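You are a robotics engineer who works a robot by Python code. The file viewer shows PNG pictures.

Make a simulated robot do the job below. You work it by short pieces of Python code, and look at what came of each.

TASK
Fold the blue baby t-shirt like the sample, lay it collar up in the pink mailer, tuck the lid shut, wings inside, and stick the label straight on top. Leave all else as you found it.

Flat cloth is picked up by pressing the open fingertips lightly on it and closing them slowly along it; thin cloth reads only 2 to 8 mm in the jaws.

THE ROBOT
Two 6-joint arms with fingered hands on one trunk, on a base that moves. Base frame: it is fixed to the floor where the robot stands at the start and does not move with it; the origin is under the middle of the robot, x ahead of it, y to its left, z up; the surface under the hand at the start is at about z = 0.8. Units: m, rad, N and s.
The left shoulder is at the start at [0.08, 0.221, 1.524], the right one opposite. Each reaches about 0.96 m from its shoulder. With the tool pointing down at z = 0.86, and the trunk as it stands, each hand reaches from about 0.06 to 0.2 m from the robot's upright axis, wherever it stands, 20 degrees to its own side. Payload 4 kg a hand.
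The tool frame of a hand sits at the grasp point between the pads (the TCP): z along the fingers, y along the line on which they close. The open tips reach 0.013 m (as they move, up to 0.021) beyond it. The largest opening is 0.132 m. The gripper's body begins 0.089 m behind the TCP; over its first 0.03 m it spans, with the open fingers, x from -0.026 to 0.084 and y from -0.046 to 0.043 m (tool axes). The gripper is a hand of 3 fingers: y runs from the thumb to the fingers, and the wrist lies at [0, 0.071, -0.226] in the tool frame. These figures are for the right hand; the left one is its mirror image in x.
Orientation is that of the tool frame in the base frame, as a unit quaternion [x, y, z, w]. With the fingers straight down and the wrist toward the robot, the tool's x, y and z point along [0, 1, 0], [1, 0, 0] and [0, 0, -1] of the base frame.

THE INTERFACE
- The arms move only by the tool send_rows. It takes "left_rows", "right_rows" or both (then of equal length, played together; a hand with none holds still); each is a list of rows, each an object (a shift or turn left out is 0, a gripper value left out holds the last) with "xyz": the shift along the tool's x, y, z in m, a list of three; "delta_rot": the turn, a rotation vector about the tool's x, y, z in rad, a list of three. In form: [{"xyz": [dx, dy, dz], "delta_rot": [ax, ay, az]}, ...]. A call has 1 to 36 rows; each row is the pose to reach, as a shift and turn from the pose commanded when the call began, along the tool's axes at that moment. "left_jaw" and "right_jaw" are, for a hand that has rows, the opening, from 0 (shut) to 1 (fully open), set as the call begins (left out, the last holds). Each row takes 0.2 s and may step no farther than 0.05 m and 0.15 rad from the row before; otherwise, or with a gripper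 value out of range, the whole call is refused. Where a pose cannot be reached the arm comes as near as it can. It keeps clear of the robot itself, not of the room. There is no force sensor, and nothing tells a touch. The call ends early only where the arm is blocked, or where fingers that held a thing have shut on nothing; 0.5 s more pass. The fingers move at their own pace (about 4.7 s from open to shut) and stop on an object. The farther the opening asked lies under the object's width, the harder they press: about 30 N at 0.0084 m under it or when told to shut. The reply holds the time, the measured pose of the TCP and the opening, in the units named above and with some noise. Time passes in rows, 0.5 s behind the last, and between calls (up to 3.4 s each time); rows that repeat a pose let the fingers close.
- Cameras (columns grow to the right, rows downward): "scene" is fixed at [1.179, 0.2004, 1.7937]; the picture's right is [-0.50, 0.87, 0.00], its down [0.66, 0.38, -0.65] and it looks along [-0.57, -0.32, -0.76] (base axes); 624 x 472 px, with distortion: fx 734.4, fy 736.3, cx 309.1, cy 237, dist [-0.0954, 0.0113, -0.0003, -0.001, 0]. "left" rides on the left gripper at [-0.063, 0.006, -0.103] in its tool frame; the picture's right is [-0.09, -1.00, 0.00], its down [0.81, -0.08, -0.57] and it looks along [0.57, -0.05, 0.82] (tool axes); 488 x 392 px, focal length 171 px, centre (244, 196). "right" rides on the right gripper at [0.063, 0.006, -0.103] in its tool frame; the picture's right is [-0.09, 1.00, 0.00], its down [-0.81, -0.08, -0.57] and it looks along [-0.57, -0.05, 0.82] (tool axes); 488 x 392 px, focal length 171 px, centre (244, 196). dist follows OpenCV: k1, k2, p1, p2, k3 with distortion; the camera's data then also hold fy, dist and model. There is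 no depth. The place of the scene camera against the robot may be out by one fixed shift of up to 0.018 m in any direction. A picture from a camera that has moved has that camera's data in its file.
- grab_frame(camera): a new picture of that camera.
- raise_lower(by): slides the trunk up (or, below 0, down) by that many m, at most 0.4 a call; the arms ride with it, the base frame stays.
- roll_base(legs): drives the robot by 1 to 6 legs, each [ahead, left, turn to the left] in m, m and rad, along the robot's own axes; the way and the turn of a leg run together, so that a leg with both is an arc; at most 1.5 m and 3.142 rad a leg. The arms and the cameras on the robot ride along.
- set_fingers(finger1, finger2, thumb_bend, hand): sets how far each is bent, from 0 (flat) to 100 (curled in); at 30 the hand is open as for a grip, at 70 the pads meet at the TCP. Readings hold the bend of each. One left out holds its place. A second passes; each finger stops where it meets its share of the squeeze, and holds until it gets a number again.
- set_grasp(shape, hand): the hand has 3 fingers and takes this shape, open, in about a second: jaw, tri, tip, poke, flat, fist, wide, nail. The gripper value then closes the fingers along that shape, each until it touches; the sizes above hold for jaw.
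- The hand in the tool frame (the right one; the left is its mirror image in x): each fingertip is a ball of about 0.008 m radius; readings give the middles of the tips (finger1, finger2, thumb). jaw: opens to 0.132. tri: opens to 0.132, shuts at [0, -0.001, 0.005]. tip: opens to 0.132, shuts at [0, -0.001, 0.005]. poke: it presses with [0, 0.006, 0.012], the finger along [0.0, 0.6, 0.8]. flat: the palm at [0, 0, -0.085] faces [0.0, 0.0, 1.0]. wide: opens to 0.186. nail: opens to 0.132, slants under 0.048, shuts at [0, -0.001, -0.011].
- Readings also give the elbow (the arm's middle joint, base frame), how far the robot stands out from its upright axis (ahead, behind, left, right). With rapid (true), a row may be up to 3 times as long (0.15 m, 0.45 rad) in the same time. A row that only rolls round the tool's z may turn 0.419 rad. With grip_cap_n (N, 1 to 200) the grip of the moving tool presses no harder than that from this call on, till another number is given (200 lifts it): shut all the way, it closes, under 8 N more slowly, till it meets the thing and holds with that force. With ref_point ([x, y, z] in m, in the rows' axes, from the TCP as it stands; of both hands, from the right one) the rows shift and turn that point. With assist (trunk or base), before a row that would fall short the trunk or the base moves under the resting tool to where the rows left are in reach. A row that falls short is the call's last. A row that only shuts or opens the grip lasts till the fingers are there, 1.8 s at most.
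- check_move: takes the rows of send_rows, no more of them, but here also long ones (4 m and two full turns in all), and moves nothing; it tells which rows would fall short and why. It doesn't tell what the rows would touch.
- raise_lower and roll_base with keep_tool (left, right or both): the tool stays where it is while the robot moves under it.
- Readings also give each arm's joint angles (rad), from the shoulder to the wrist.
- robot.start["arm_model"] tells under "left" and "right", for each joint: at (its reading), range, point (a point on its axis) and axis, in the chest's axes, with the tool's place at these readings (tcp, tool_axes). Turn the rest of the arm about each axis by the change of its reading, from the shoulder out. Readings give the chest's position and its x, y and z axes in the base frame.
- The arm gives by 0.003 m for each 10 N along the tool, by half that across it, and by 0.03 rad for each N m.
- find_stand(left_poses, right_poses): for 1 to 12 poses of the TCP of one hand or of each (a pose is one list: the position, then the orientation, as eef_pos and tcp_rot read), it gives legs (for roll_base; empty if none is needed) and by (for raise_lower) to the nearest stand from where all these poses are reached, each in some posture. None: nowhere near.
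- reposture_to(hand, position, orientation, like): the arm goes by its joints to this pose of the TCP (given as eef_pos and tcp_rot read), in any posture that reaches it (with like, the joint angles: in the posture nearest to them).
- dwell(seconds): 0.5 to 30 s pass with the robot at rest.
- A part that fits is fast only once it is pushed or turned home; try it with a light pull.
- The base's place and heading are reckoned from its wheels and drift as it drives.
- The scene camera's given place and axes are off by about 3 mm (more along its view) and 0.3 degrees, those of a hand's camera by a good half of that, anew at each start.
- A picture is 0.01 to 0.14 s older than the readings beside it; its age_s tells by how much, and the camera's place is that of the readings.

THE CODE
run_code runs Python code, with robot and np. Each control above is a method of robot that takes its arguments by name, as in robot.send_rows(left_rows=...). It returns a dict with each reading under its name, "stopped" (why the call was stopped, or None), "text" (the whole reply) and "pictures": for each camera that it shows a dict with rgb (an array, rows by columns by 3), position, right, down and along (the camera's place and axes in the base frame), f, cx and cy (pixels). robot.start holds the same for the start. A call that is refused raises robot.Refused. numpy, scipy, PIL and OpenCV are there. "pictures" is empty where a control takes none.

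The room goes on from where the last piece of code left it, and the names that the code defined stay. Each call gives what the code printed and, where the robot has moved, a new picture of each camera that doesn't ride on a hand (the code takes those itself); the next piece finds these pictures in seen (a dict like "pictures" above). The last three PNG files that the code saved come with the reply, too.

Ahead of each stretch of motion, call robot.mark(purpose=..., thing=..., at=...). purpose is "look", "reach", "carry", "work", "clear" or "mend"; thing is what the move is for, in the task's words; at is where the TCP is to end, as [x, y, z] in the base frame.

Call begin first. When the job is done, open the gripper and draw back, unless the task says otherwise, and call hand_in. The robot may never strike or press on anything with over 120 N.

Request:
begin()

```text
The code runs in /workdir/runs/start0.
t: 0.0
left_eef_pos: [0.6519, 0.1134, 0.9857]
left_tcp_rot: [0.707, 0.707, -0.001, -0.001]
left_width: 0.1319
left_shape: jaw
left_bend: [30.0, 30.0, 30.0]
left_fingertips: [[-0.012, 0.0735, 0.0056], [0.0119, 0.074, 0.0042], [-0.0004, -0.0741, 0.0038]]
left_joint angles: [-0.166, 0.93, 0.0, 0.407, 0.119, -2.023, 0.178]
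left_elbow: [0.399, 0.168, 1.33]
right_eef_pos: [0.5963, -0.3288, 0.9161]
right_tcp_rot: [0.707, 0.707, -0.001, -0.001]
right_width: 0.1319
right_shape: jaw
right_bend: [30.0, 30.0, 30.0]
right_fingertips: [[0.0113, 0.0744, 0.0049], [-0.0116, 0.0739, 0.005], [0.0004, -0.0752, 0.004]]
right_joint angles: [0.182, 0.691, 0.0, 0.648, -0.129, -2.025, -0.197]
right_elbow: [0.344, -0.269, 1.26]
trunk travel left (down, up): [-0.777, 0.063]
robot x, y, heading: [0.0005, -0.0002, -0.0]
stands out: [0.78, 0.29, 0.3, 0.38]
chest position: [0.0058, -0.0009, 1.5241]
chest axes: [[1.0, 0.0, -0.0038], [0.0, 1.0, 0.0006], [0.0038, -0.0006, 1.0]]
at 0 s; pictures: scene
```

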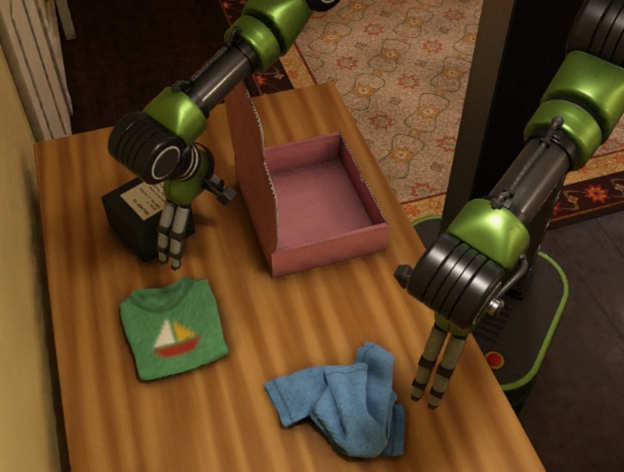

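```python
import numpy as np, cv2
from PIL import Image
print(robot.start.keys())
print({k:v for k,v in robot.start.items() if k not in ('pictures','text')})
P={}
for c in ['scene','left','right']:
    r=robot.grab_frame(camera=c)
    p=r['pictures'][c]
    P[c]=p
    print(c,{k:v for k,v in p.items() if k!='rgb'})
    im=Image.fromarray(p['rgb'])
    s=2 if c=='scene' else 2
    im.resize((im.width*s,im.height*s),Image.LANCZOS).save(f'{c}0.png')
```

```text
dict_keys(['stopped', 'text', 't', 'left_eef_pos', 'left_tcp_rot', 'left_width', 'left_shape', 'left_bend', 'left_fingertips', 'left_joint angles', 'left_elbow', 'right_eef_pos', 'right_tcp_rot', 'right_width', 'right_shape', 'right_bend', 'right_fingertips', 'right_joint angles', 'right_elbow', 'trunk travel left (down, up)', 'robot x, y, heading', 'stands out', 'chest position', 'chest axes', 'pictures', 'arm_model'])
{'stopped': None, 't': 0.0, 'left_eef_pos': [0.6519, 0.1134, 0.9857], 'left_tcp_rot': [0.707, 0.707, -0.001, -0.001], 'left_width': 0.1319, 'left_shape': 'jaw', 'left_bend': [30.0, 30.0, 30.0], 'left_fingertips': [[-0.012, 0.0735, 0.0056], [0.0119, 0.074, 0.0042], [-0.0004, -0.0741, 0.0038]], 'left_joint angles': [-0.166, 0.93, 0.0, 0.407, 0.119, -2.023, 0.178], 'left_elbow': [0.399, 0.168, 1.33], 'right_eef_pos': [0.5963, -0.3288, 0.9161], 'right_tcp_rot': [0.707, 0.707, -0.001, -0.001], 'right_width': 0.1319, 'right_shape': 'jaw', 'right_bend': [30.0, 30.0, 30.0], 'right_fingertips': [[0.0113, 0.0744, 0.0049], [-0.0116, 0.0739, 0.005], [0.0004, -0.0752, 0.004]], 'right_joint angles': [0.182, 0.691, 0.0, 0.648, -0.129, -2.025, -0.197], 'right_elbow': [0.344, -0.269, 1.26], 'trunk travel left (down, up)': [-0.777, 0.063], 'robot x, y, heading': [0.0005, -0.0002, -0.0], 'stands out': [0.78, 0.29, 0.3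, 0.38], 'chest position': [0.0058, -0.0009, 1.5241], 'chest axes': [[1.0, 0.0, -0.0038], [0.0, 1.0, 0.0006], [0.0038, -0.0006, 1.0]], 'arm_model': {'left': {'at': [-0.16546, 0.92974, 0.0, 0.40666, 0.11798, -2.02249, 0.1782], 'range': [[-1.8675, 1.8675], [-1.15192, 2.16421], [0.0, 0.0], [0.03491, 2.56563], [-2.86234, 2.86234], [-2.00713, 2.00713], [-3.00197, 3.00197]], 'point': [[0.0738, 0.2218, 0.1039], [0.0742, 0.2218, 0.0003], [0.1634, 0.2069, -0.0666], [0.3938, 0.1684, -0.1923], [0.4903, 0.1523, -0.2542], [0.7136, 0.115, -0.3074], [0.669, 0.1149, -0.3613]], 'axis': [[-0.0038, 0.0006, 1.0], [-0.1647, -0.9863, 0.0], [0.0, 0.0, 0.0], [-0.1647, -0.9863, 0.0], [-0.9603, 0.1604, 0.2284], [-0.137, -0.9839, 0.1146], [0.6378, 0.0009, 0.7702]], 'slides': [False, False, False, False, False, False, False], 'tcp': [0.6444, 0.1147, -0.5334], 'tool_axes': [[0.0006, 1.0, -0.0017], [1.0, -0.0006, 0.0065], [0.0065, -0.0017, -1.0]]}, 'right': {'at': [0.18221, 0.69202, 0.0, 0.64804, -0.1295, -2.02388, -0.1974], 'range': [[-1.8675, 1.8675], [-1.15192, 2.16421], [0.0, 0.0], [0.03491, 2.56563], [-2.86234, 2.86234], [-2.00713, 2.00713], [-3.00197, 3.00197]], 'point': [[0.0738, -0.2198, 0.1042], [0.0742, -0.2199, 0.0006], [0.1451, -0.2329, -0.0858], [0.3393, -0.2687, -0.2629], [0.4357, -0.2864, -0.3245], [0.6586, -0.3275, -0.3769], [0.6139, -0.3275, -0.4308]], 'axis': [[0.0038, -0.0006, -1.0], [-0.1812, -0.9835, -0.0001], [0.0, 0.0, 0.0], [-0.1812, -0.9835, -0.0001], [0.9582, -0.1765, -0.2251], [-0.1511, -0.9805, 0.1258], [-0.6378, -0.0005, -0.7702]], 'slides': [False, False, False, False, False, False, False], 'tcp': [0.5893, -0.3277, -0.6029], 'tool_axes': [[0.0, 1.0, -0.0007], [1.0, 0.0, 0.0065], [0.0065, -0.0007, -1.0]]}}}
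scene {'position': array([1.179 , 0.2004, 1.7937]), 'right': array([-0.4974,  0.8675,  0.    ]), 'down': array([ 0.6571,  0.3767, -0.6529]), 'along': array([-0.5664, -0.3248, -0.7574]), 'f': 734.4, 'cx': 309.1, 'cy': 237.0, 'fy': 736.3, 'dist': array([-0.0954,  0.0113, -0.0003, -0.001 ,  0.    ]), 'model': 'radial', 'age_s': 0.081}
left {'position': array([0.6579, 0.05  , 1.0873]), 'right': array([-0.9957, -0.0918,  0.0012]), 'down': array([-0.0744,  0.8143,  0.5756]), 'along': array([-0.0538,  0.573 , -0.8177]), 'f': 171.2, 'cx': 244.0, 'cy': 196.0, 'age_s': 0.053}
right {'position': array([ 0.602 , -0.2659,  1.0185]), 'right': array([ 0.9957, -0.0932, -0.0016]), 'down': array([-0.0755, -0.8154,  0.5739]), 'along': array([-0.0547, -0.5712, -0.819 ]), 'f': 171.2, 'cx': 244.0, 'cy': 196.0, 'age_s': 0.034}
at 0 s; pictures: scene0.png, left0.png, right0.png
```

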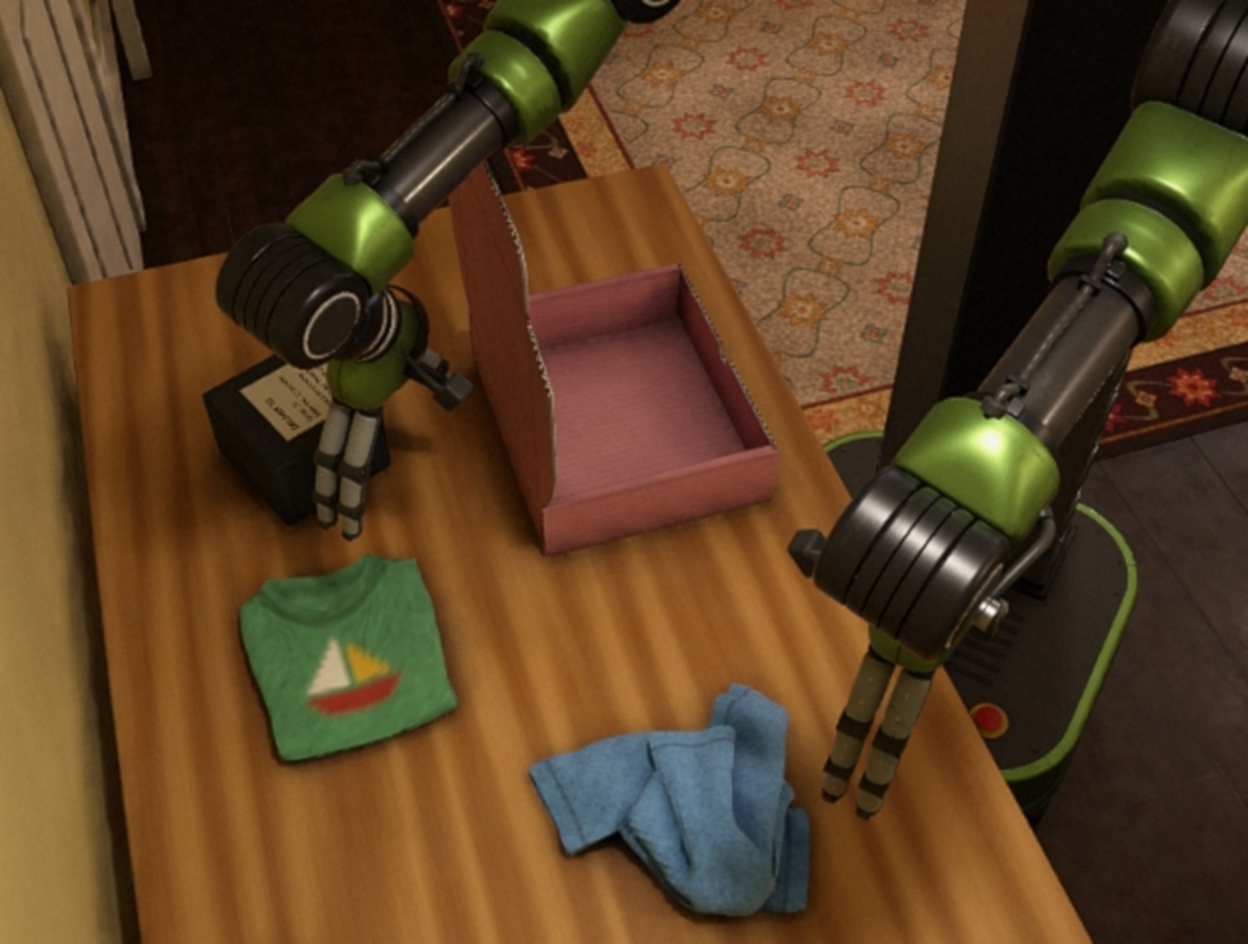

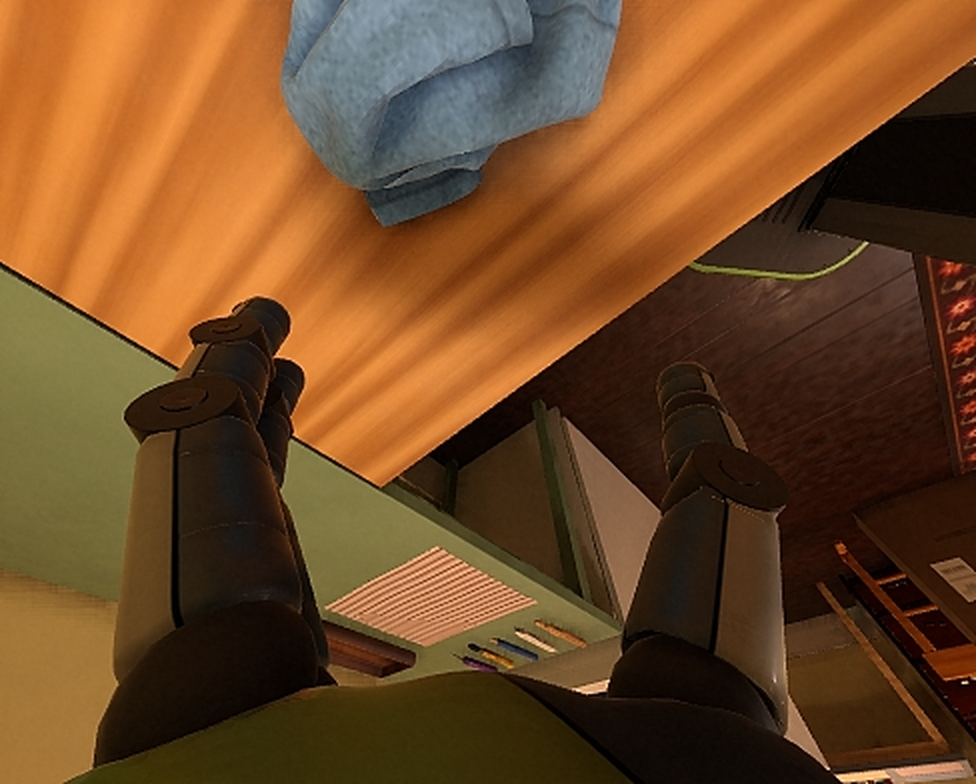

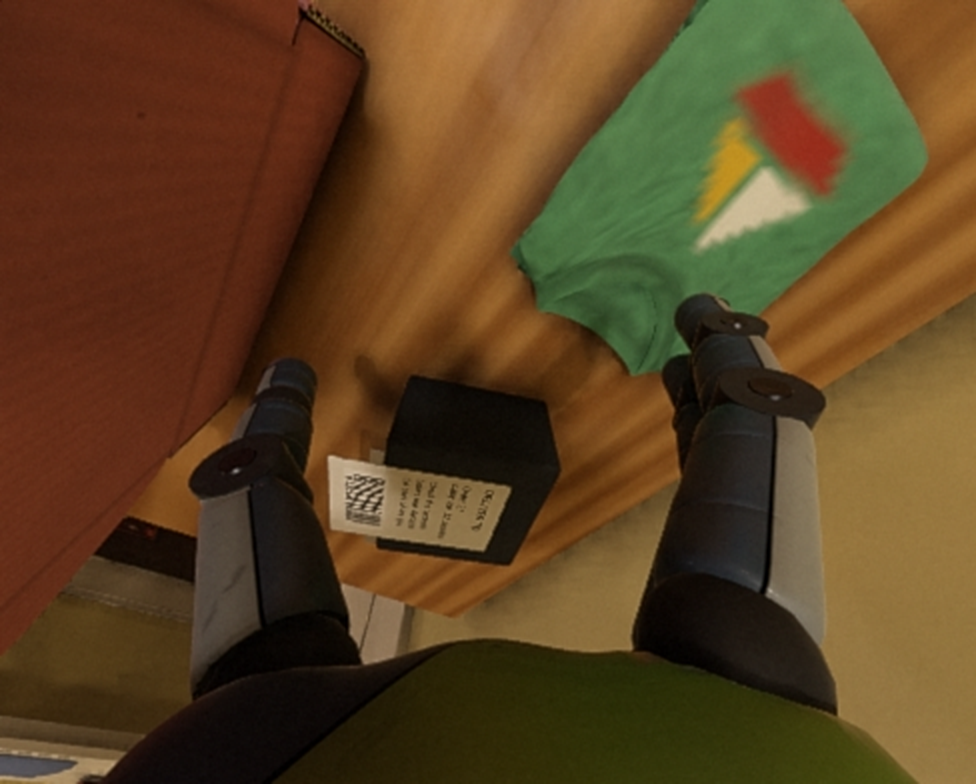

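```python
from scipy.spatial.transform import Rotation as Rot
from scipy.optimize import least_squares
import time
def Kd(p):
    K=np.array([[p['f'],0,p['cx']],[0,p.get('fy',p['f']),p['cy']],[0,0,1.]])
    d=np.array(p.get('dist',np.zeros(5)),float)
    return K,d
def Rm(p): return np.array([p['right'],p['down'],p['along']],float)
def proj(p,X):
    X=np.atleast_2d(np.array(X,float))
    c=(X-np.array(p['position']))@Rm(p).T
    x=c[:,0]/c[:,2];y=c[:,1]/c[:,2]
    K,d=Kd(p);r2=x*x+y*y
    k=1+d[0]*r2+d[1]*r2**2+d[4]*r2**3
    xd=x*k+2*d[2]*x*y+d[3]*(r2+2*x*x); yd=y*k+d[2]*(r2+2*y*y)+2*d[3]*x*y
    uv=np.stack([K[0,0]*xd+K[0,2],K[1,1]*yd+K[1,2]],1)
    uv[c[:,2]<=0.005]=-1e4
    return uv
def ray(p,uv):
    K,d=Kd(p)
    n=cv2.undistortPoints(np.array(uv,float).reshape(-1,1,2),K,d).reshape(-1,2)
    v=np.c_[n,np.ones(len(n))]@Rm(p)
    return v/np.linalg.norm(v,axis=1,keepdims=True)
def onz(p,uv,z):
    v=ray(p,uv);o=np.array(p['position'])
    return o+v*((z-o[2])/v[:,2])[:,None]
def tri(obs):
    A=np.zeros((3,3));b=np.zeros(3)
    for p,uv in obs:
        v=ray(p,[uv])[0];M=np.eye(3)-np.outer(v,v);A+=M;b+=M@np.array(p['position'])
    X=np.linalg.solve(A,b)
    res=[np.linalg.norm((np.eye(3)-np.outer(ray(p,[uv])[0],ray(p,[uv])[0]))@(X-np.array(p['position']))) for p,uv in obs]
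    return X,np.round(res,4)
def ortho(p,x0,x1,y0,y1,z,ppm=1500,grid=0.05,name=None):
    # image up = +x, image left = +y
    H=int((x1-x0)*ppm);W=int((y1-y0)*ppm)
    xs=x1-(np.arange(H)+.5)/ppm; ys=y1-(np.arange(W)+.5)/ppm
    X,Y=np.meshgrid(xs,ys,indexing='ij')
    uv=proj(p,np.c_[X.ravel(),Y.ravel(),np.full(X.size,z)]).astype(np.float32)
    im=cv2.remap(np.ascontiguousarray(p['rgb']),uv[:,0].reshape(H,W),uv[:,1].reshape(H,W),cv2.INTER_CUBIC)
    if grid:
        ov=im.copy()
        for gx in np.arange(np.ceil(x0/grid)*grid,x1,grid):
            r=int((x1-gx)*ppm);cv2.line(ov,(0,r),(W,r),(255,255,255),1)
        for gy in np.arange(np.ceil(y0/grid)*grid,y1,grid):
            c=int((y1-gy)*ppm);cv2.line(ov,(c,0),(c,H),(255,255,255),1)
        im=cv2.addWeighted(ov,0.25,im,0.75,0)
        for gx in np.arange(np.ceil(x0/grid)*grid,x1,grid):
            r=int((x1-gx)*ppm);cv2.putText(im,f'{gx:.2f}',(2,r-2),0,0.42,(255,255,0),1)
        for gy in np.arange(np.ceil(y0/grid)*grid,y1,grid):
            c=int((y1-gy)*ppm);cv2.putText(im,f'{gy:.2f}',(c+2,12),0,0.42,(0,255,255),1)
    if name: Image.fromarray(im).save(name)
    return im
def crop(p,u0,v0,u1,v1,s=4,name=None,ticks=20,gain=1.0):
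    im=cv2.resize(p['rgb'][v0:v1,u0:u1],None,fx=s,fy=s,interpolation=cv2.INTER_CUBIC)
    if gain!=1: im=(255*(im/255.)**(1/gain)).astype(np.uint8)
    if ticks:
        for u in range((u0//ticks+1)*ticks,u1,ticks):
            c=int((u-u0+.5)*s);cv2.line(im,(c,0),(c,8),(0,255,255),1);cv2.putText(im,str(u),(c-12,20),0,0.4,(0,255,255),1)
        for v in range((v0//ticks+1)*ticks,v1,ticks):
            r=int((v-v0+.5)*s);cv2.line(im,(0,r),(8,r),(255,255,0),1);cv2.putText(im,str(v),(10,r+4),0,0.4,(255,255,0),1)
    if name: Image.fromarray(im).save(name)
    return im
ortho(P['scene'],0.15,0.95,-0.75,0.35,0.8,1100,name='o.png')
crop(P['scene'],240,320,440,472,6,'c1.png')
crop(P['scene'],200,70,420,300,5,'c2.png')
```

```text
at 0 s; pictures: o.png, c1.png, c2.png
```

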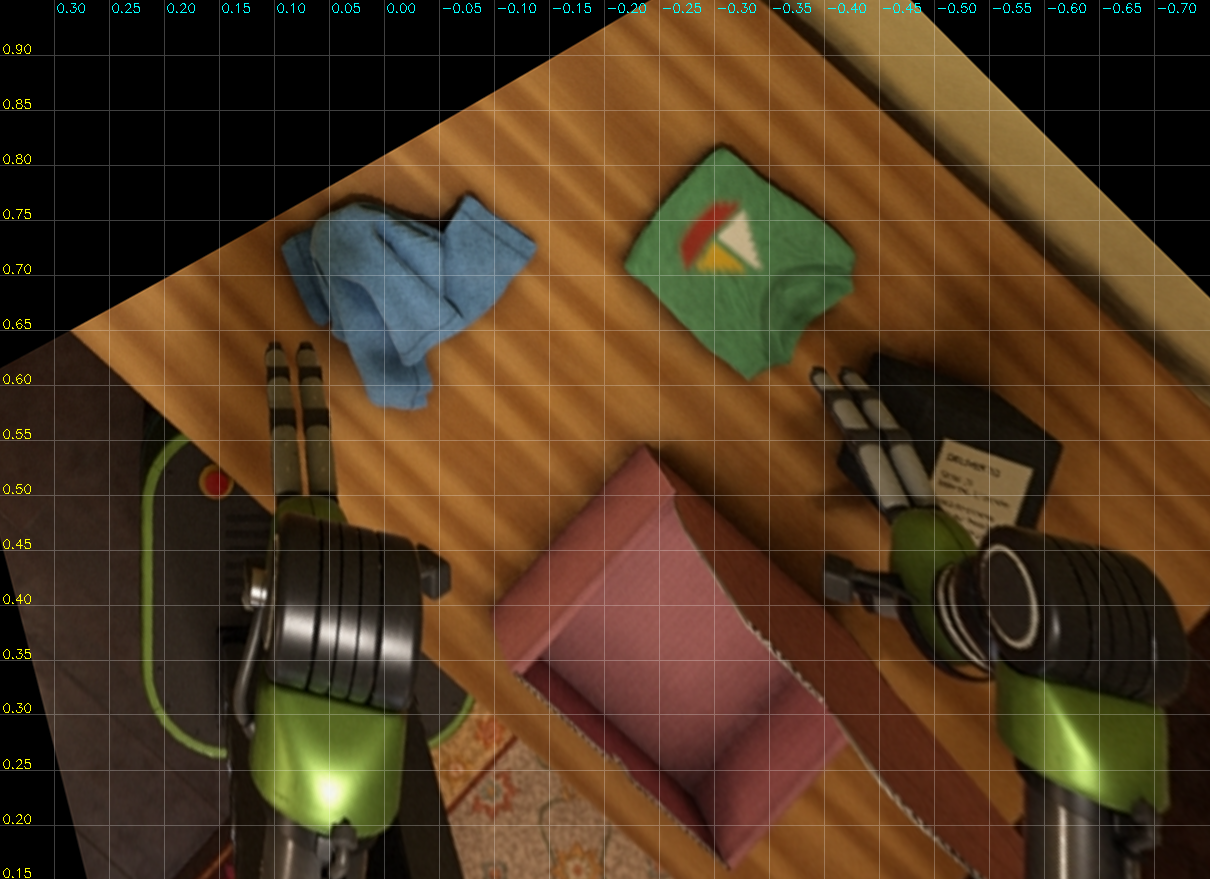

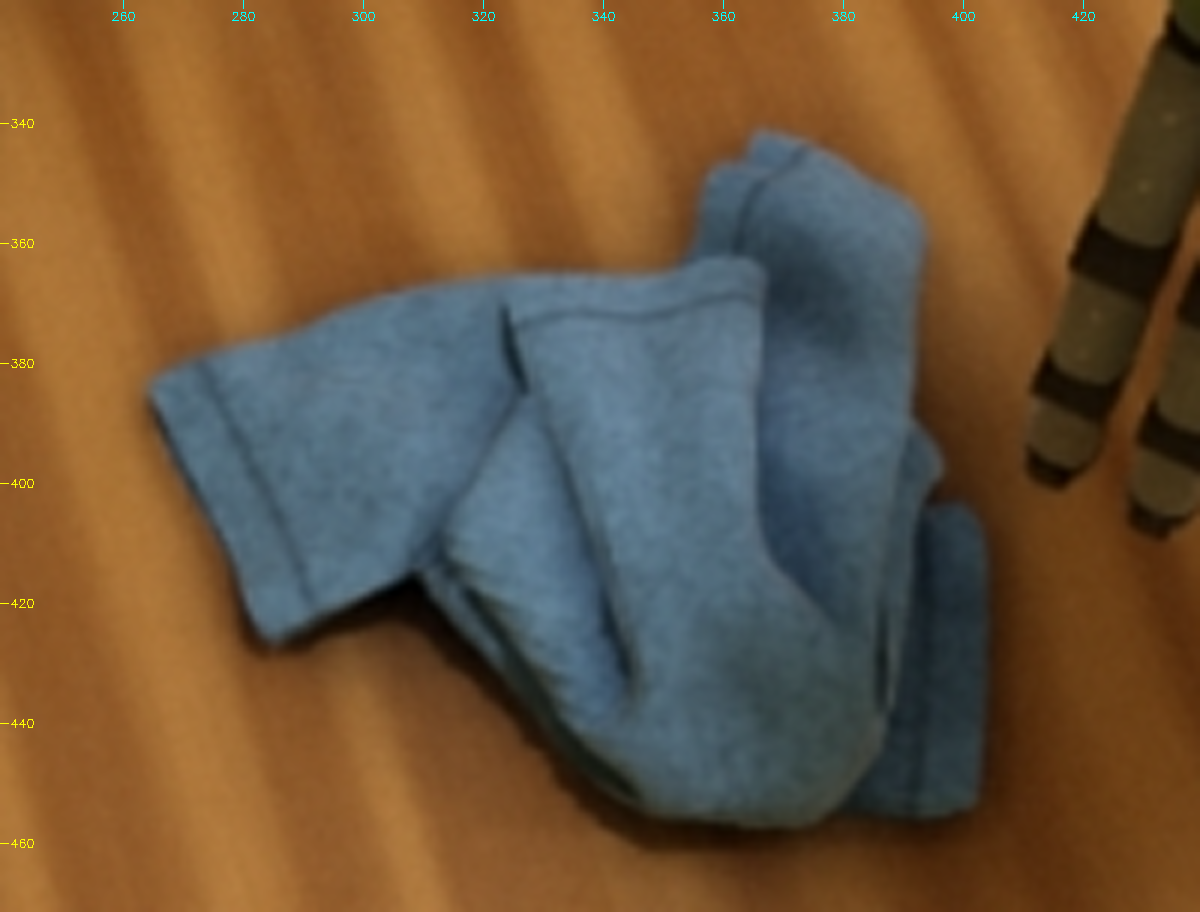

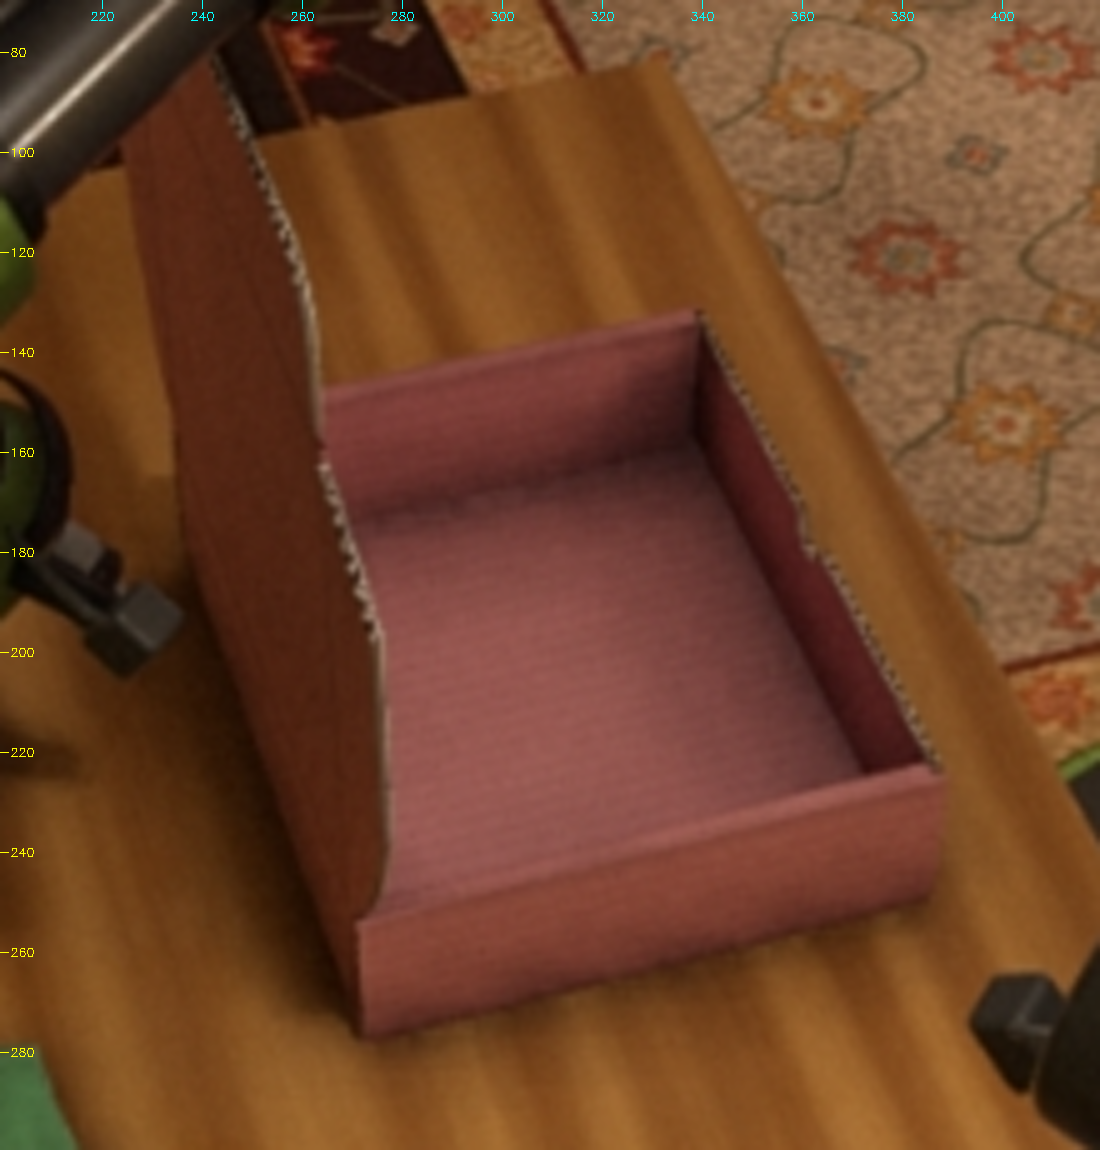

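```python
def avgframe(c,n=6):
    ims=[]
    for i in range(n):
        p=robot.grab_frame(camera=c)['pictures'][c]; ims.append(p['rgb'].astype(float))
    p=dict(p);p['rgb']=np.clip(np.mean(ims,0)+.5,0,255).astype(np.uint8);return p
t0=time.time()
S0=avgframe('scene');L0=avgframe('left');R0=avgframe('right')
print(time.time()-t0)
crop(S0,90,160,250,390,5,'c1.png',gain=1.3)
crop(R0,140,0,488,320,3,'c2.png',gain=1.3)
crop(R0,0,0,220,340,3,'c3.png',gain=1.5)
```

```text
3.780555486679077
at 0 s; pictures: c1.png, c2.png, c3.png
```

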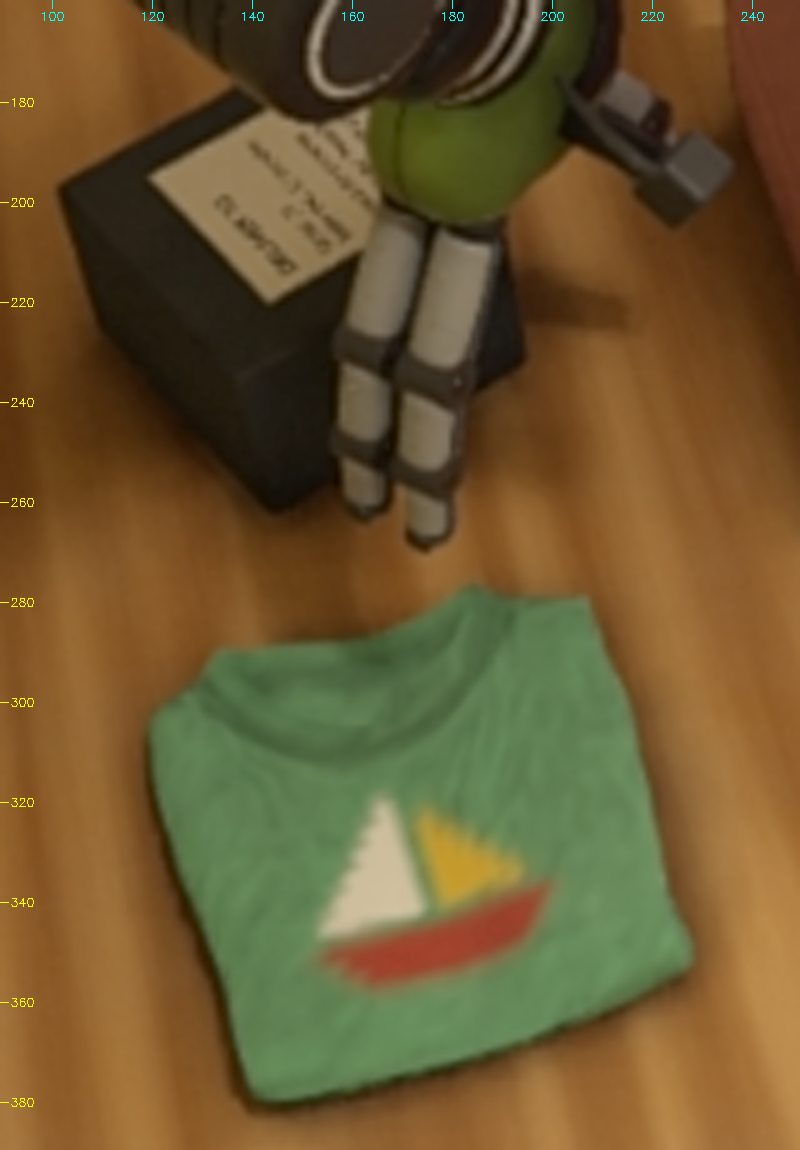

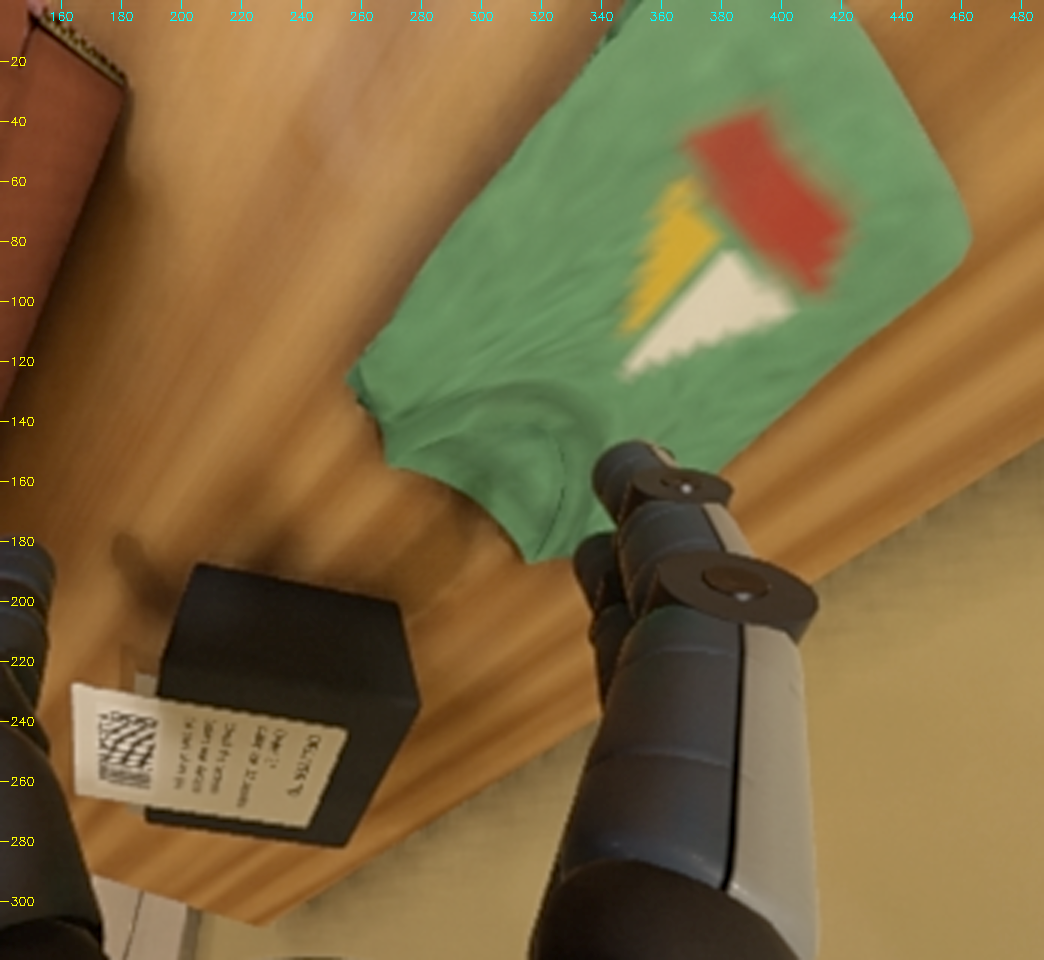

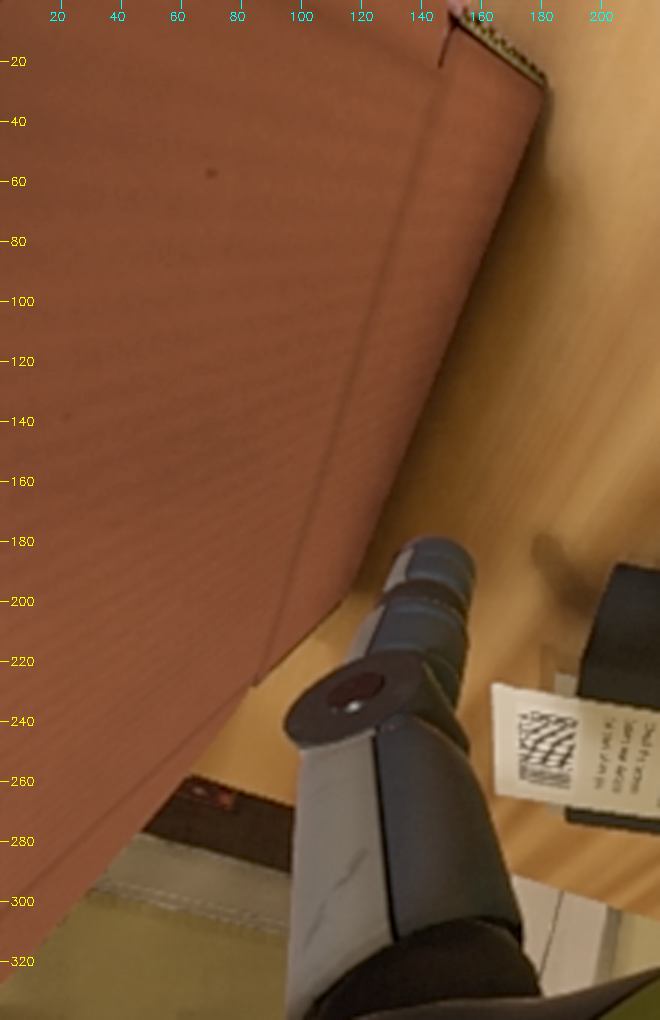

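```python
pairs={'lab1':((143.5,220.5),(255.5,242.7)),'lab2':((119.5,195),(242.5,275.5)),'blk t1':((101.5,197),(255,282)),'blk t2':((137,234),(280,234)),
'blk b1':((145,262.5),(273,200.5)),'blk b2':((194.5,230.5),(205,187.5)),'box bb':((272,277),(182,29)),'sail':((166,318),(347,126)),'tblc':((35,143),(226,307)),'boxbt':((271.5,254),(152,5))}
for k,(a,b) in pairs.items():
    X,r=tri([(S0,a),(R0,b)]);print(k,X.round(4),r)
def pose(r,h):
    return np.array(r[h+'_eef_pos']),Rot.from_quat(r[h+'_tcp_rot'])
st=robot.start
for h in ['left','right']:
    p,R=pose(st,h)
    T=p+R.apply(np.array(st[h+'_fingertips']))
    print(h,T.round(4),proj(S0,T).round(1))
crop(S0,400,370,460,420,10,'c1.png',ticks=10,gain=1.5)
crop(L0,120,0,340,140,5,'c2.png',gain=1.)
crop(S0,240,320,440,472,6,'c3.png',gain=1.2)
```

```text
lab1 [ 0.5979 -0.4563  0.8662] [0.0046 0.0046]
lab2 [ 0.572  -0.532   0.8671] [0.0039 0.0039]
blk t1 [ 0.5909 -0.5577  0.8653] [0.0043 0.0043]
blk t2 [ 0.6304 -0.4419  0.8692] [0.0067 0.0067]
blk b1 [ 0.632  -0.4372  0.8012] [0.0056 0.0056]
blk b2 [ 0.5318 -0.4007  0.807 ] [0.0065 0.0065]
box bb [ 0.5531 -0.2288  0.8148] [0.0018 0.0018]
sail [ 0.7129 -0.3264  0.819 ] [0.0049 0.0049]
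tblc [ 0.4868 -0.8526  0.781 ] [0.0042 0.0042]
boxbt [ 0.5531 -0.2281  0.8753] [0.0007 0.0007]
left [[0.7254 0.1014 0.9799]
 [0.7259 0.1253 0.9813]
 [0.5778 0.113  0.9821]] [[421.6 395.2]
 [439.2 403.5]
 [474.7 312.8]]
right [[ 0.6707 -0.3175  0.911 ]
 [ 0.6702 -0.3404  0.9109]
 [ 0.5211 -0.3284  0.9123]] [[181.2 267.8]
 [169.4 261.8]
 [229.5 203. ]]
at 0 s; pictures: c1.png, c2.png, c3.png
```

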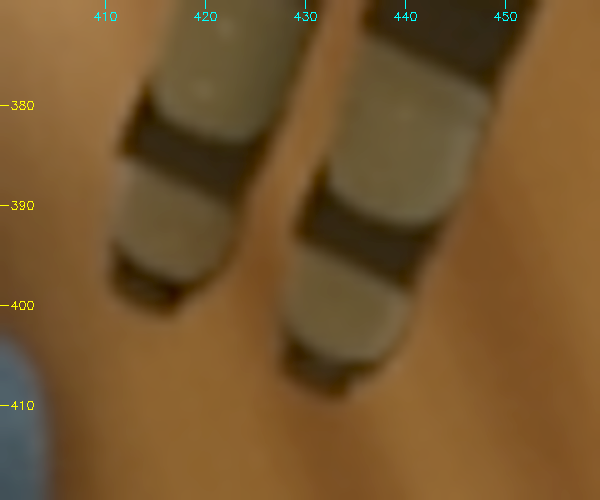

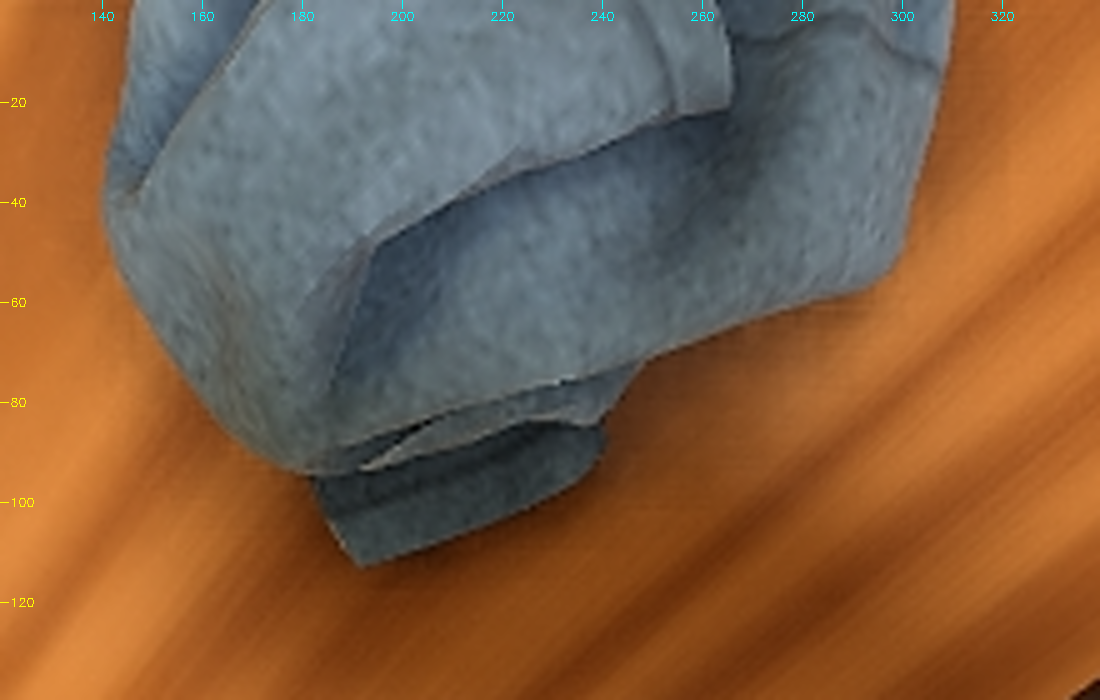

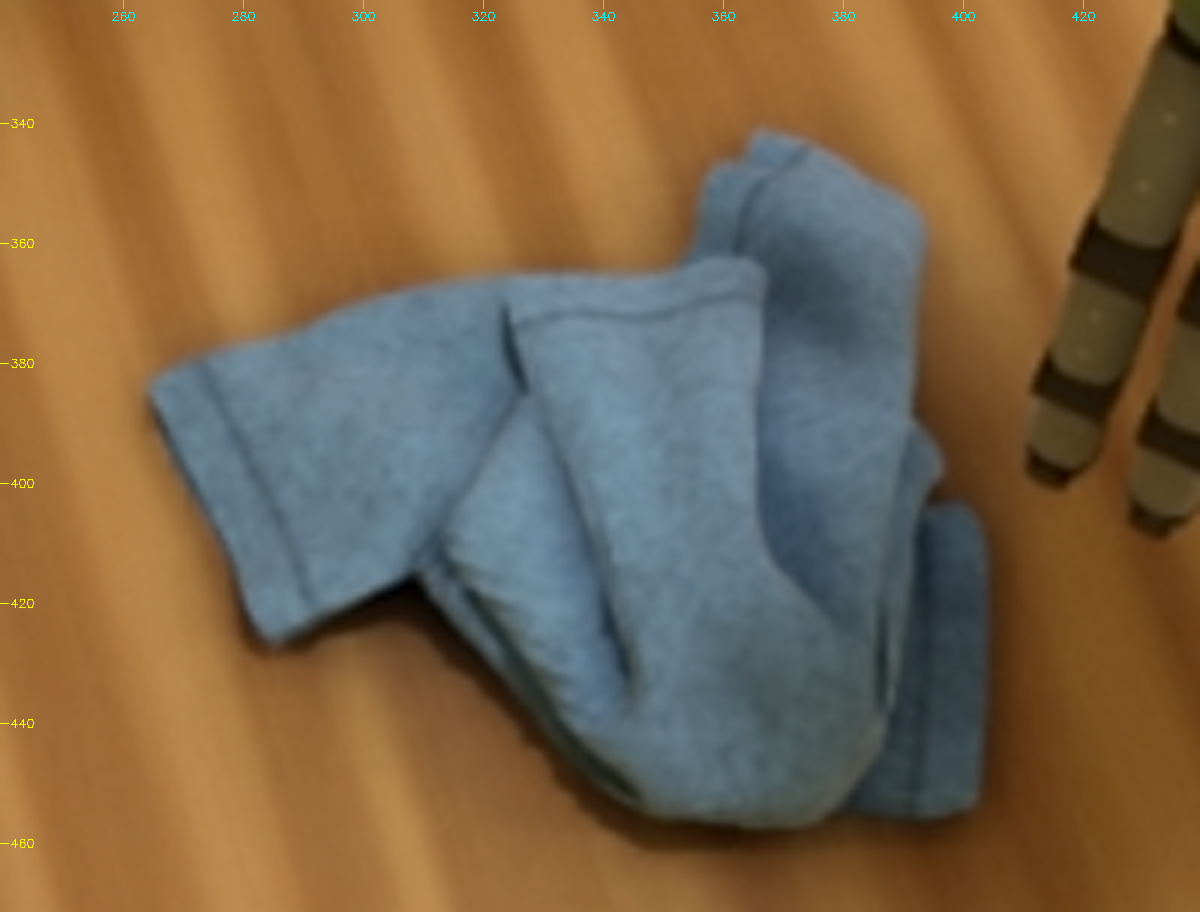

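```python
crop(S0,150,240,195,280,14,'c1.png',ticks=5,gain=1.5)
tips=[]
for h,obs in [('left',[(415.7,395.0),(433.2,403.3)]),('right',[(175.3,264.7),(163,258.8)])]:
    p,R=pose(st,h);T=p+R.apply(np.array(st[h+'_fingertips']))
    tips+= [(T[0],obs[0]),(T[1],obs[1])]
pairsL={'slv':((402.5,454.5),(191.5,112.5)),'hem':((367,364),(266,20.5))}
def shifted(p,d):
    q=dict(p);q['position']=np.array(p['position'])+d[:3]
    if len(d)>3:
        Rr=Rot.from_rotvec(d[3:6])
        for k in ['right','down','along']: q[k]=Rr.apply(p[k])
    return q
def epi(p,a,q,b):
    v=ray(p,[a])[0];w=ray(q,[b])[0];n=np.cross(v,w);n/=np.linalg.norm(n)
    return n@(np.array(q['position'])-np.array(p['position']))
def res(d):
    q=shifted(S0,d);r=[]
    for T,o in tips: r+=list((proj(q,T)[0]-o)/0.8)
    for k,(a,b) in pairs.items(): r.append(epi(q,a,R0,b)/0.003)
    for k,(a,b) in pairsL.items(): r.append(epi(q,a,L0,b)/0.003)
    r+=list(d[:3]/0.012)+list(d[3:]/0.004)
    return np.array(r)
sol=least_squares(res,np.zeros(6));print(sol.x.round(4),sol.fun.round(1))
DS=sol.x
S0c=shifted(S0,DS)
for k,(a,b) in pairs.items():
    X,r=tri([(S0c,a),(R0,b)]);print(k,X.round(4),r)
for k,(a,b) in pairsL.items():
    X,r=tri([(S0c,a),(L0,b)]);print(k,X.round(4),r)
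```

```text
[-0.0105  0.0033 -0.0074  0.0047 -0.0027  0.0038] [ 0.1 -0.4  0.4 -0.2 -0.5 -0.2  0.1 -0.5 -0.1 -0.3 -0.4 -1.3 -0.  -0.7
  0.3  0.4 -0.5  0.5  1.  -0.9 -0.9  0.3 -0.6  1.2 -0.7  1. ]
lab1 [ 0.6001 -0.4424  0.8725] [0.0002 0.0002]
lab2 [ 0.576  -0.514   0.8744] [0.0004 0.0004]
blk t1 [ 0.5936 -0.5404  0.8714] [0.0006 0.0006]
blk t2 [ 0.6306 -0.4308  0.873 ] [0.0019 0.0019]
blk b1 [ 0.6319 -0.4287  0.8034] [0.0001 0.0001]
blk b2 [ 0.5324 -0.3944  0.8068] [0.001 0.001]
box bb [ 0.5478 -0.225   0.8015] [0.0005 0.0005]
sail [ 0.7117 -0.3214  0.8169] [0.0007 0.0007]
tblc [ 0.4943 -0.8266  0.7892] [0.0008 0.0008]
boxbt [ 0.5472 -0.2239  0.8623] [0.0007 0.0007]
slv [0.7292 0.1024 0.813 ] [0.0016 0.0016]
hem [0.6396 0.001  0.842 ] [0.0013 0.0013]
at 0 s; pictures: c1.png
```

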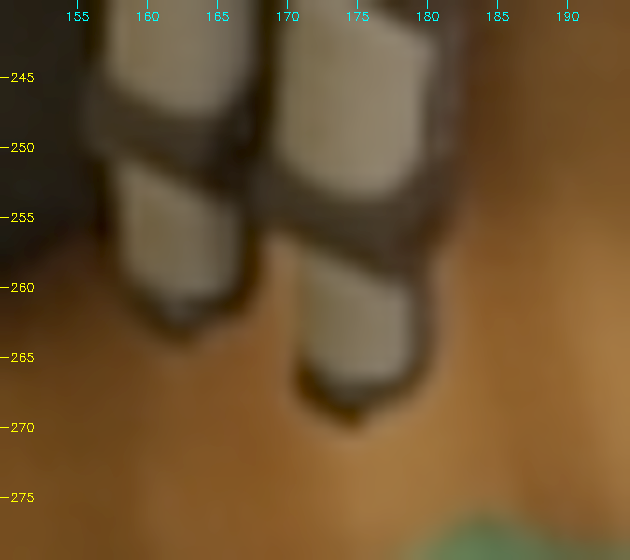

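```python
ZT=0.80
print('near edge',onz(S0c,[(332.5,83),(417,227),(544,471)],ZT).round(3))
print('far edge',onz(S0c,[(35,143),(50,300),(69,471)],ZT).round(3))
print('left cam corner',onz(L0,[(191,243),(0,131),(487,30)],ZT).round(3))
print('right cam corner',onz(R0,[(226,307),(487,146)],ZT).round(3))
print('box bottom',onz(S0c,[(272,277),(386,249)],ZT).round(4))
for z in (0.858,0.862,0.866):
  B=onz(S0c,[(271.5,254),(388.5,224),(339,131.5),(264,147.5)],z);print('box top',z,B.round(4), np.linalg.norm(B[0]-B[1]),np.linalg.norm(B[1]-B[2]))
print('sample',onz(S0c,[(120,303),(207,279),(228,352),(141,380),(133,290),(184,277)],0.812).round(3))
print('shirt',onz(S0c,[(264.5,384),(284,427),(309,415),(402,454),(402,405)],0.806).round(3))
```

```text
near edge [[ 0.035 -0.391  0.8  ]
 [ 0.321 -0.06   0.8  ]
 [ 0.647  0.289  0.8  ]]
far edge [[ 0.501 -0.816  0.8  ]
 [ 0.774 -0.519  0.8  ]
 [ 0.983 -0.291  0.8  ]]
left cam corner [[ 0.76   0.409  0.8  ]
 [ 1.044  0.159  0.8  ]
 [ 0.366 -0.023  0.8  ]]
right cam corner [[ 0.5   -0.799  0.8  ]
 [ 0.907 -0.369  0.8  ]]
box bottom [[ 0.5463 -0.2255  0.8   ]
 [ 0.3945 -0.086   0.8   ]]
box top 0.858 [[ 0.5434 -0.2258  0.858 ]
 [ 0.3887 -0.0894  0.858 ]
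 [ 0.2252 -0.2735  0.858 ]
 [ 0.3345 -0.3726  0.858 ]] 0.20625899751163873 0.24622204160092415
box top 0.862 [[ 0.5461 -0.224   0.862 ]
 [ 0.3921 -0.0881  0.862 ]
 [ 0.2292 -0.2714  0.862 ]
 [ 0.3381 -0.3701  0.862 ]] 0.20537024485542707 0.24516109155205026
box top 0.866 [[ 0.5488 -0.2221  0.866 ]
 [ 0.3954 -0.0869  0.866 ]
 [ 0.2333 -0.2694  0.866 ]
 [ 0.3417 -0.3676  0.866 ]] 0.2044814921992154 0.2441001415031761
sample [[ 0.724 -0.406  0.812]
 [ 0.612 -0.312  0.812]
 [ 0.711 -0.202  0.812]
 [ 0.819 -0.288  0.812]
 [ 0.693 -0.404  0.812]
 [ 0.628 -0.347  0.812]]
shirt [[ 0.727 -0.126  0.806]
 [ 0.773 -0.064  0.806]
 [ 0.738 -0.042  0.806]
 [ 0.725  0.102  0.806]
 [ 0.656  0.069  0.806]]
at 0 s; pictures: none, as the robot has not moved
```

```python
TH=np.radians(-42.0)
RT=Rot.from_euler('z',TH)
def T2B(p): return RT.apply(np.array(p,float))
def B2T(p): return RT.inv().apply(np.array(p,float))
def camT(p):
    q=dict(p)
    for k in ['position','right','down','along']: q[k]=B2T(p[k])
    return q
AM=st['arm_model']
IDX=[0,1,3,4,5,6]
def fk_chest(h,q,pts=False):
    m=AM[h];R=np.eye(3);t=np.zeros(3);PP=[];AX=[]
    for i in range(7):
        a=np.array(m['axis'][i]);pt=np.array(m['point'][i])
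        PP.append(R@pt+t);AX.append(R@a)
        if i==2: continue
        a=a/np.linalg.norm(a)
        Ri=Rot.from_rotvec(a*(q[i]-m['at'][i])).as_matrix()
        t=R@(pt-Ri@pt)+t;R=R@Ri
    p=R@np.array(m['tcp'])+t
    A=np.array(m['tool_axes']).T
    U,_,Vt=np.linalg.svd(A);A=U@Vt
    if pts: return p,R@A,np.array(PP),np.array(AX)
    return p,R@A
def chest(r): return np.array(r['chest position']),np.array(r['chest axes']).T
for h in ['left','right']:
    c,C=chest(st);p,R=fk_chest(h,st[h+'_joint angles'])
    print(c+C@p,st[h+'_eef_pos'],Rot.from_matrix(C@R).as_quat().round(3))
def ik(h,p,R,q0,c,C,it=60,clip=True):
    pc=C.T@(np.array(p)-c);Rc=C.T@(R.as_matrix() if hasattr(R,'as_matrix') else R)
    q=np.array(q0,float);lim=np.array(AM[h]['range'])
    for k in range(it):
        pp,RR,PP,AX=fk_chest(h,q,True)
        e=np.r_[pc-pp,0.3*Rot.from_matrix(Rc@RR.T).as_rotvec()]
        if np.linalg.norm(e)<2e-5:break
        J=np.array([np.r_[np.cross(AX[i],pp-PP[i]),0.3*AX[i]] for i in IDX]).T
        dq=J.T@np.linalg.solve(J@J.T+1e-4*np.eye(6),e)
        dq*=min(1,0.3/np.abs(dq).max())
        q[IDX]+=dq
        if clip:q=np.clip(q,lim[:,0],lim[:,1])
    return q,np.linalg.norm(e)
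ortho(camT(S0c),0.2,0.95,-0.3,0.85,0.805,1100,name='o.png')
for z in (0.2,0.3): print(z,onz(S0c,[(568,285),(545,255),(530,378),(500,388),(420,220),(440,217)],z).round(3))
print(B2T([0.58,-0.47,0]))
```

```text
[0.64821717 0.11353519 0.98860392] [0.6519, 0.1134, 0.9857] [0.707 0.707 0.    0.002]
[ 0.59198245 -0.32788859  0.91829114] [0.5963, -0.3288, 0.9161] [0.707 0.707 0.    0.   ]
0.2 [[-0.213  0.226  0.2  ]
 [-0.282  0.137  0.2  ]
 [ 0.115  0.23   0.2  ]
 [ 0.178  0.175  0.2  ]
 [-0.224 -0.225  0.2  ]
 [-0.265 -0.179  0.2  ]]
0.3 [[-0.126  0.225  0.3  ]
 [-0.191  0.141  0.3  ]
 [ 0.181  0.228  0.3  ]
 [ 0.241  0.176  0.3  ]
 [-0.136 -0.198  0.3  ]
 [-0.174 -0.155  0.3  ]]
[0.74551538 0.03881768 0.        ]
at 0 s; pictures: o.png
```

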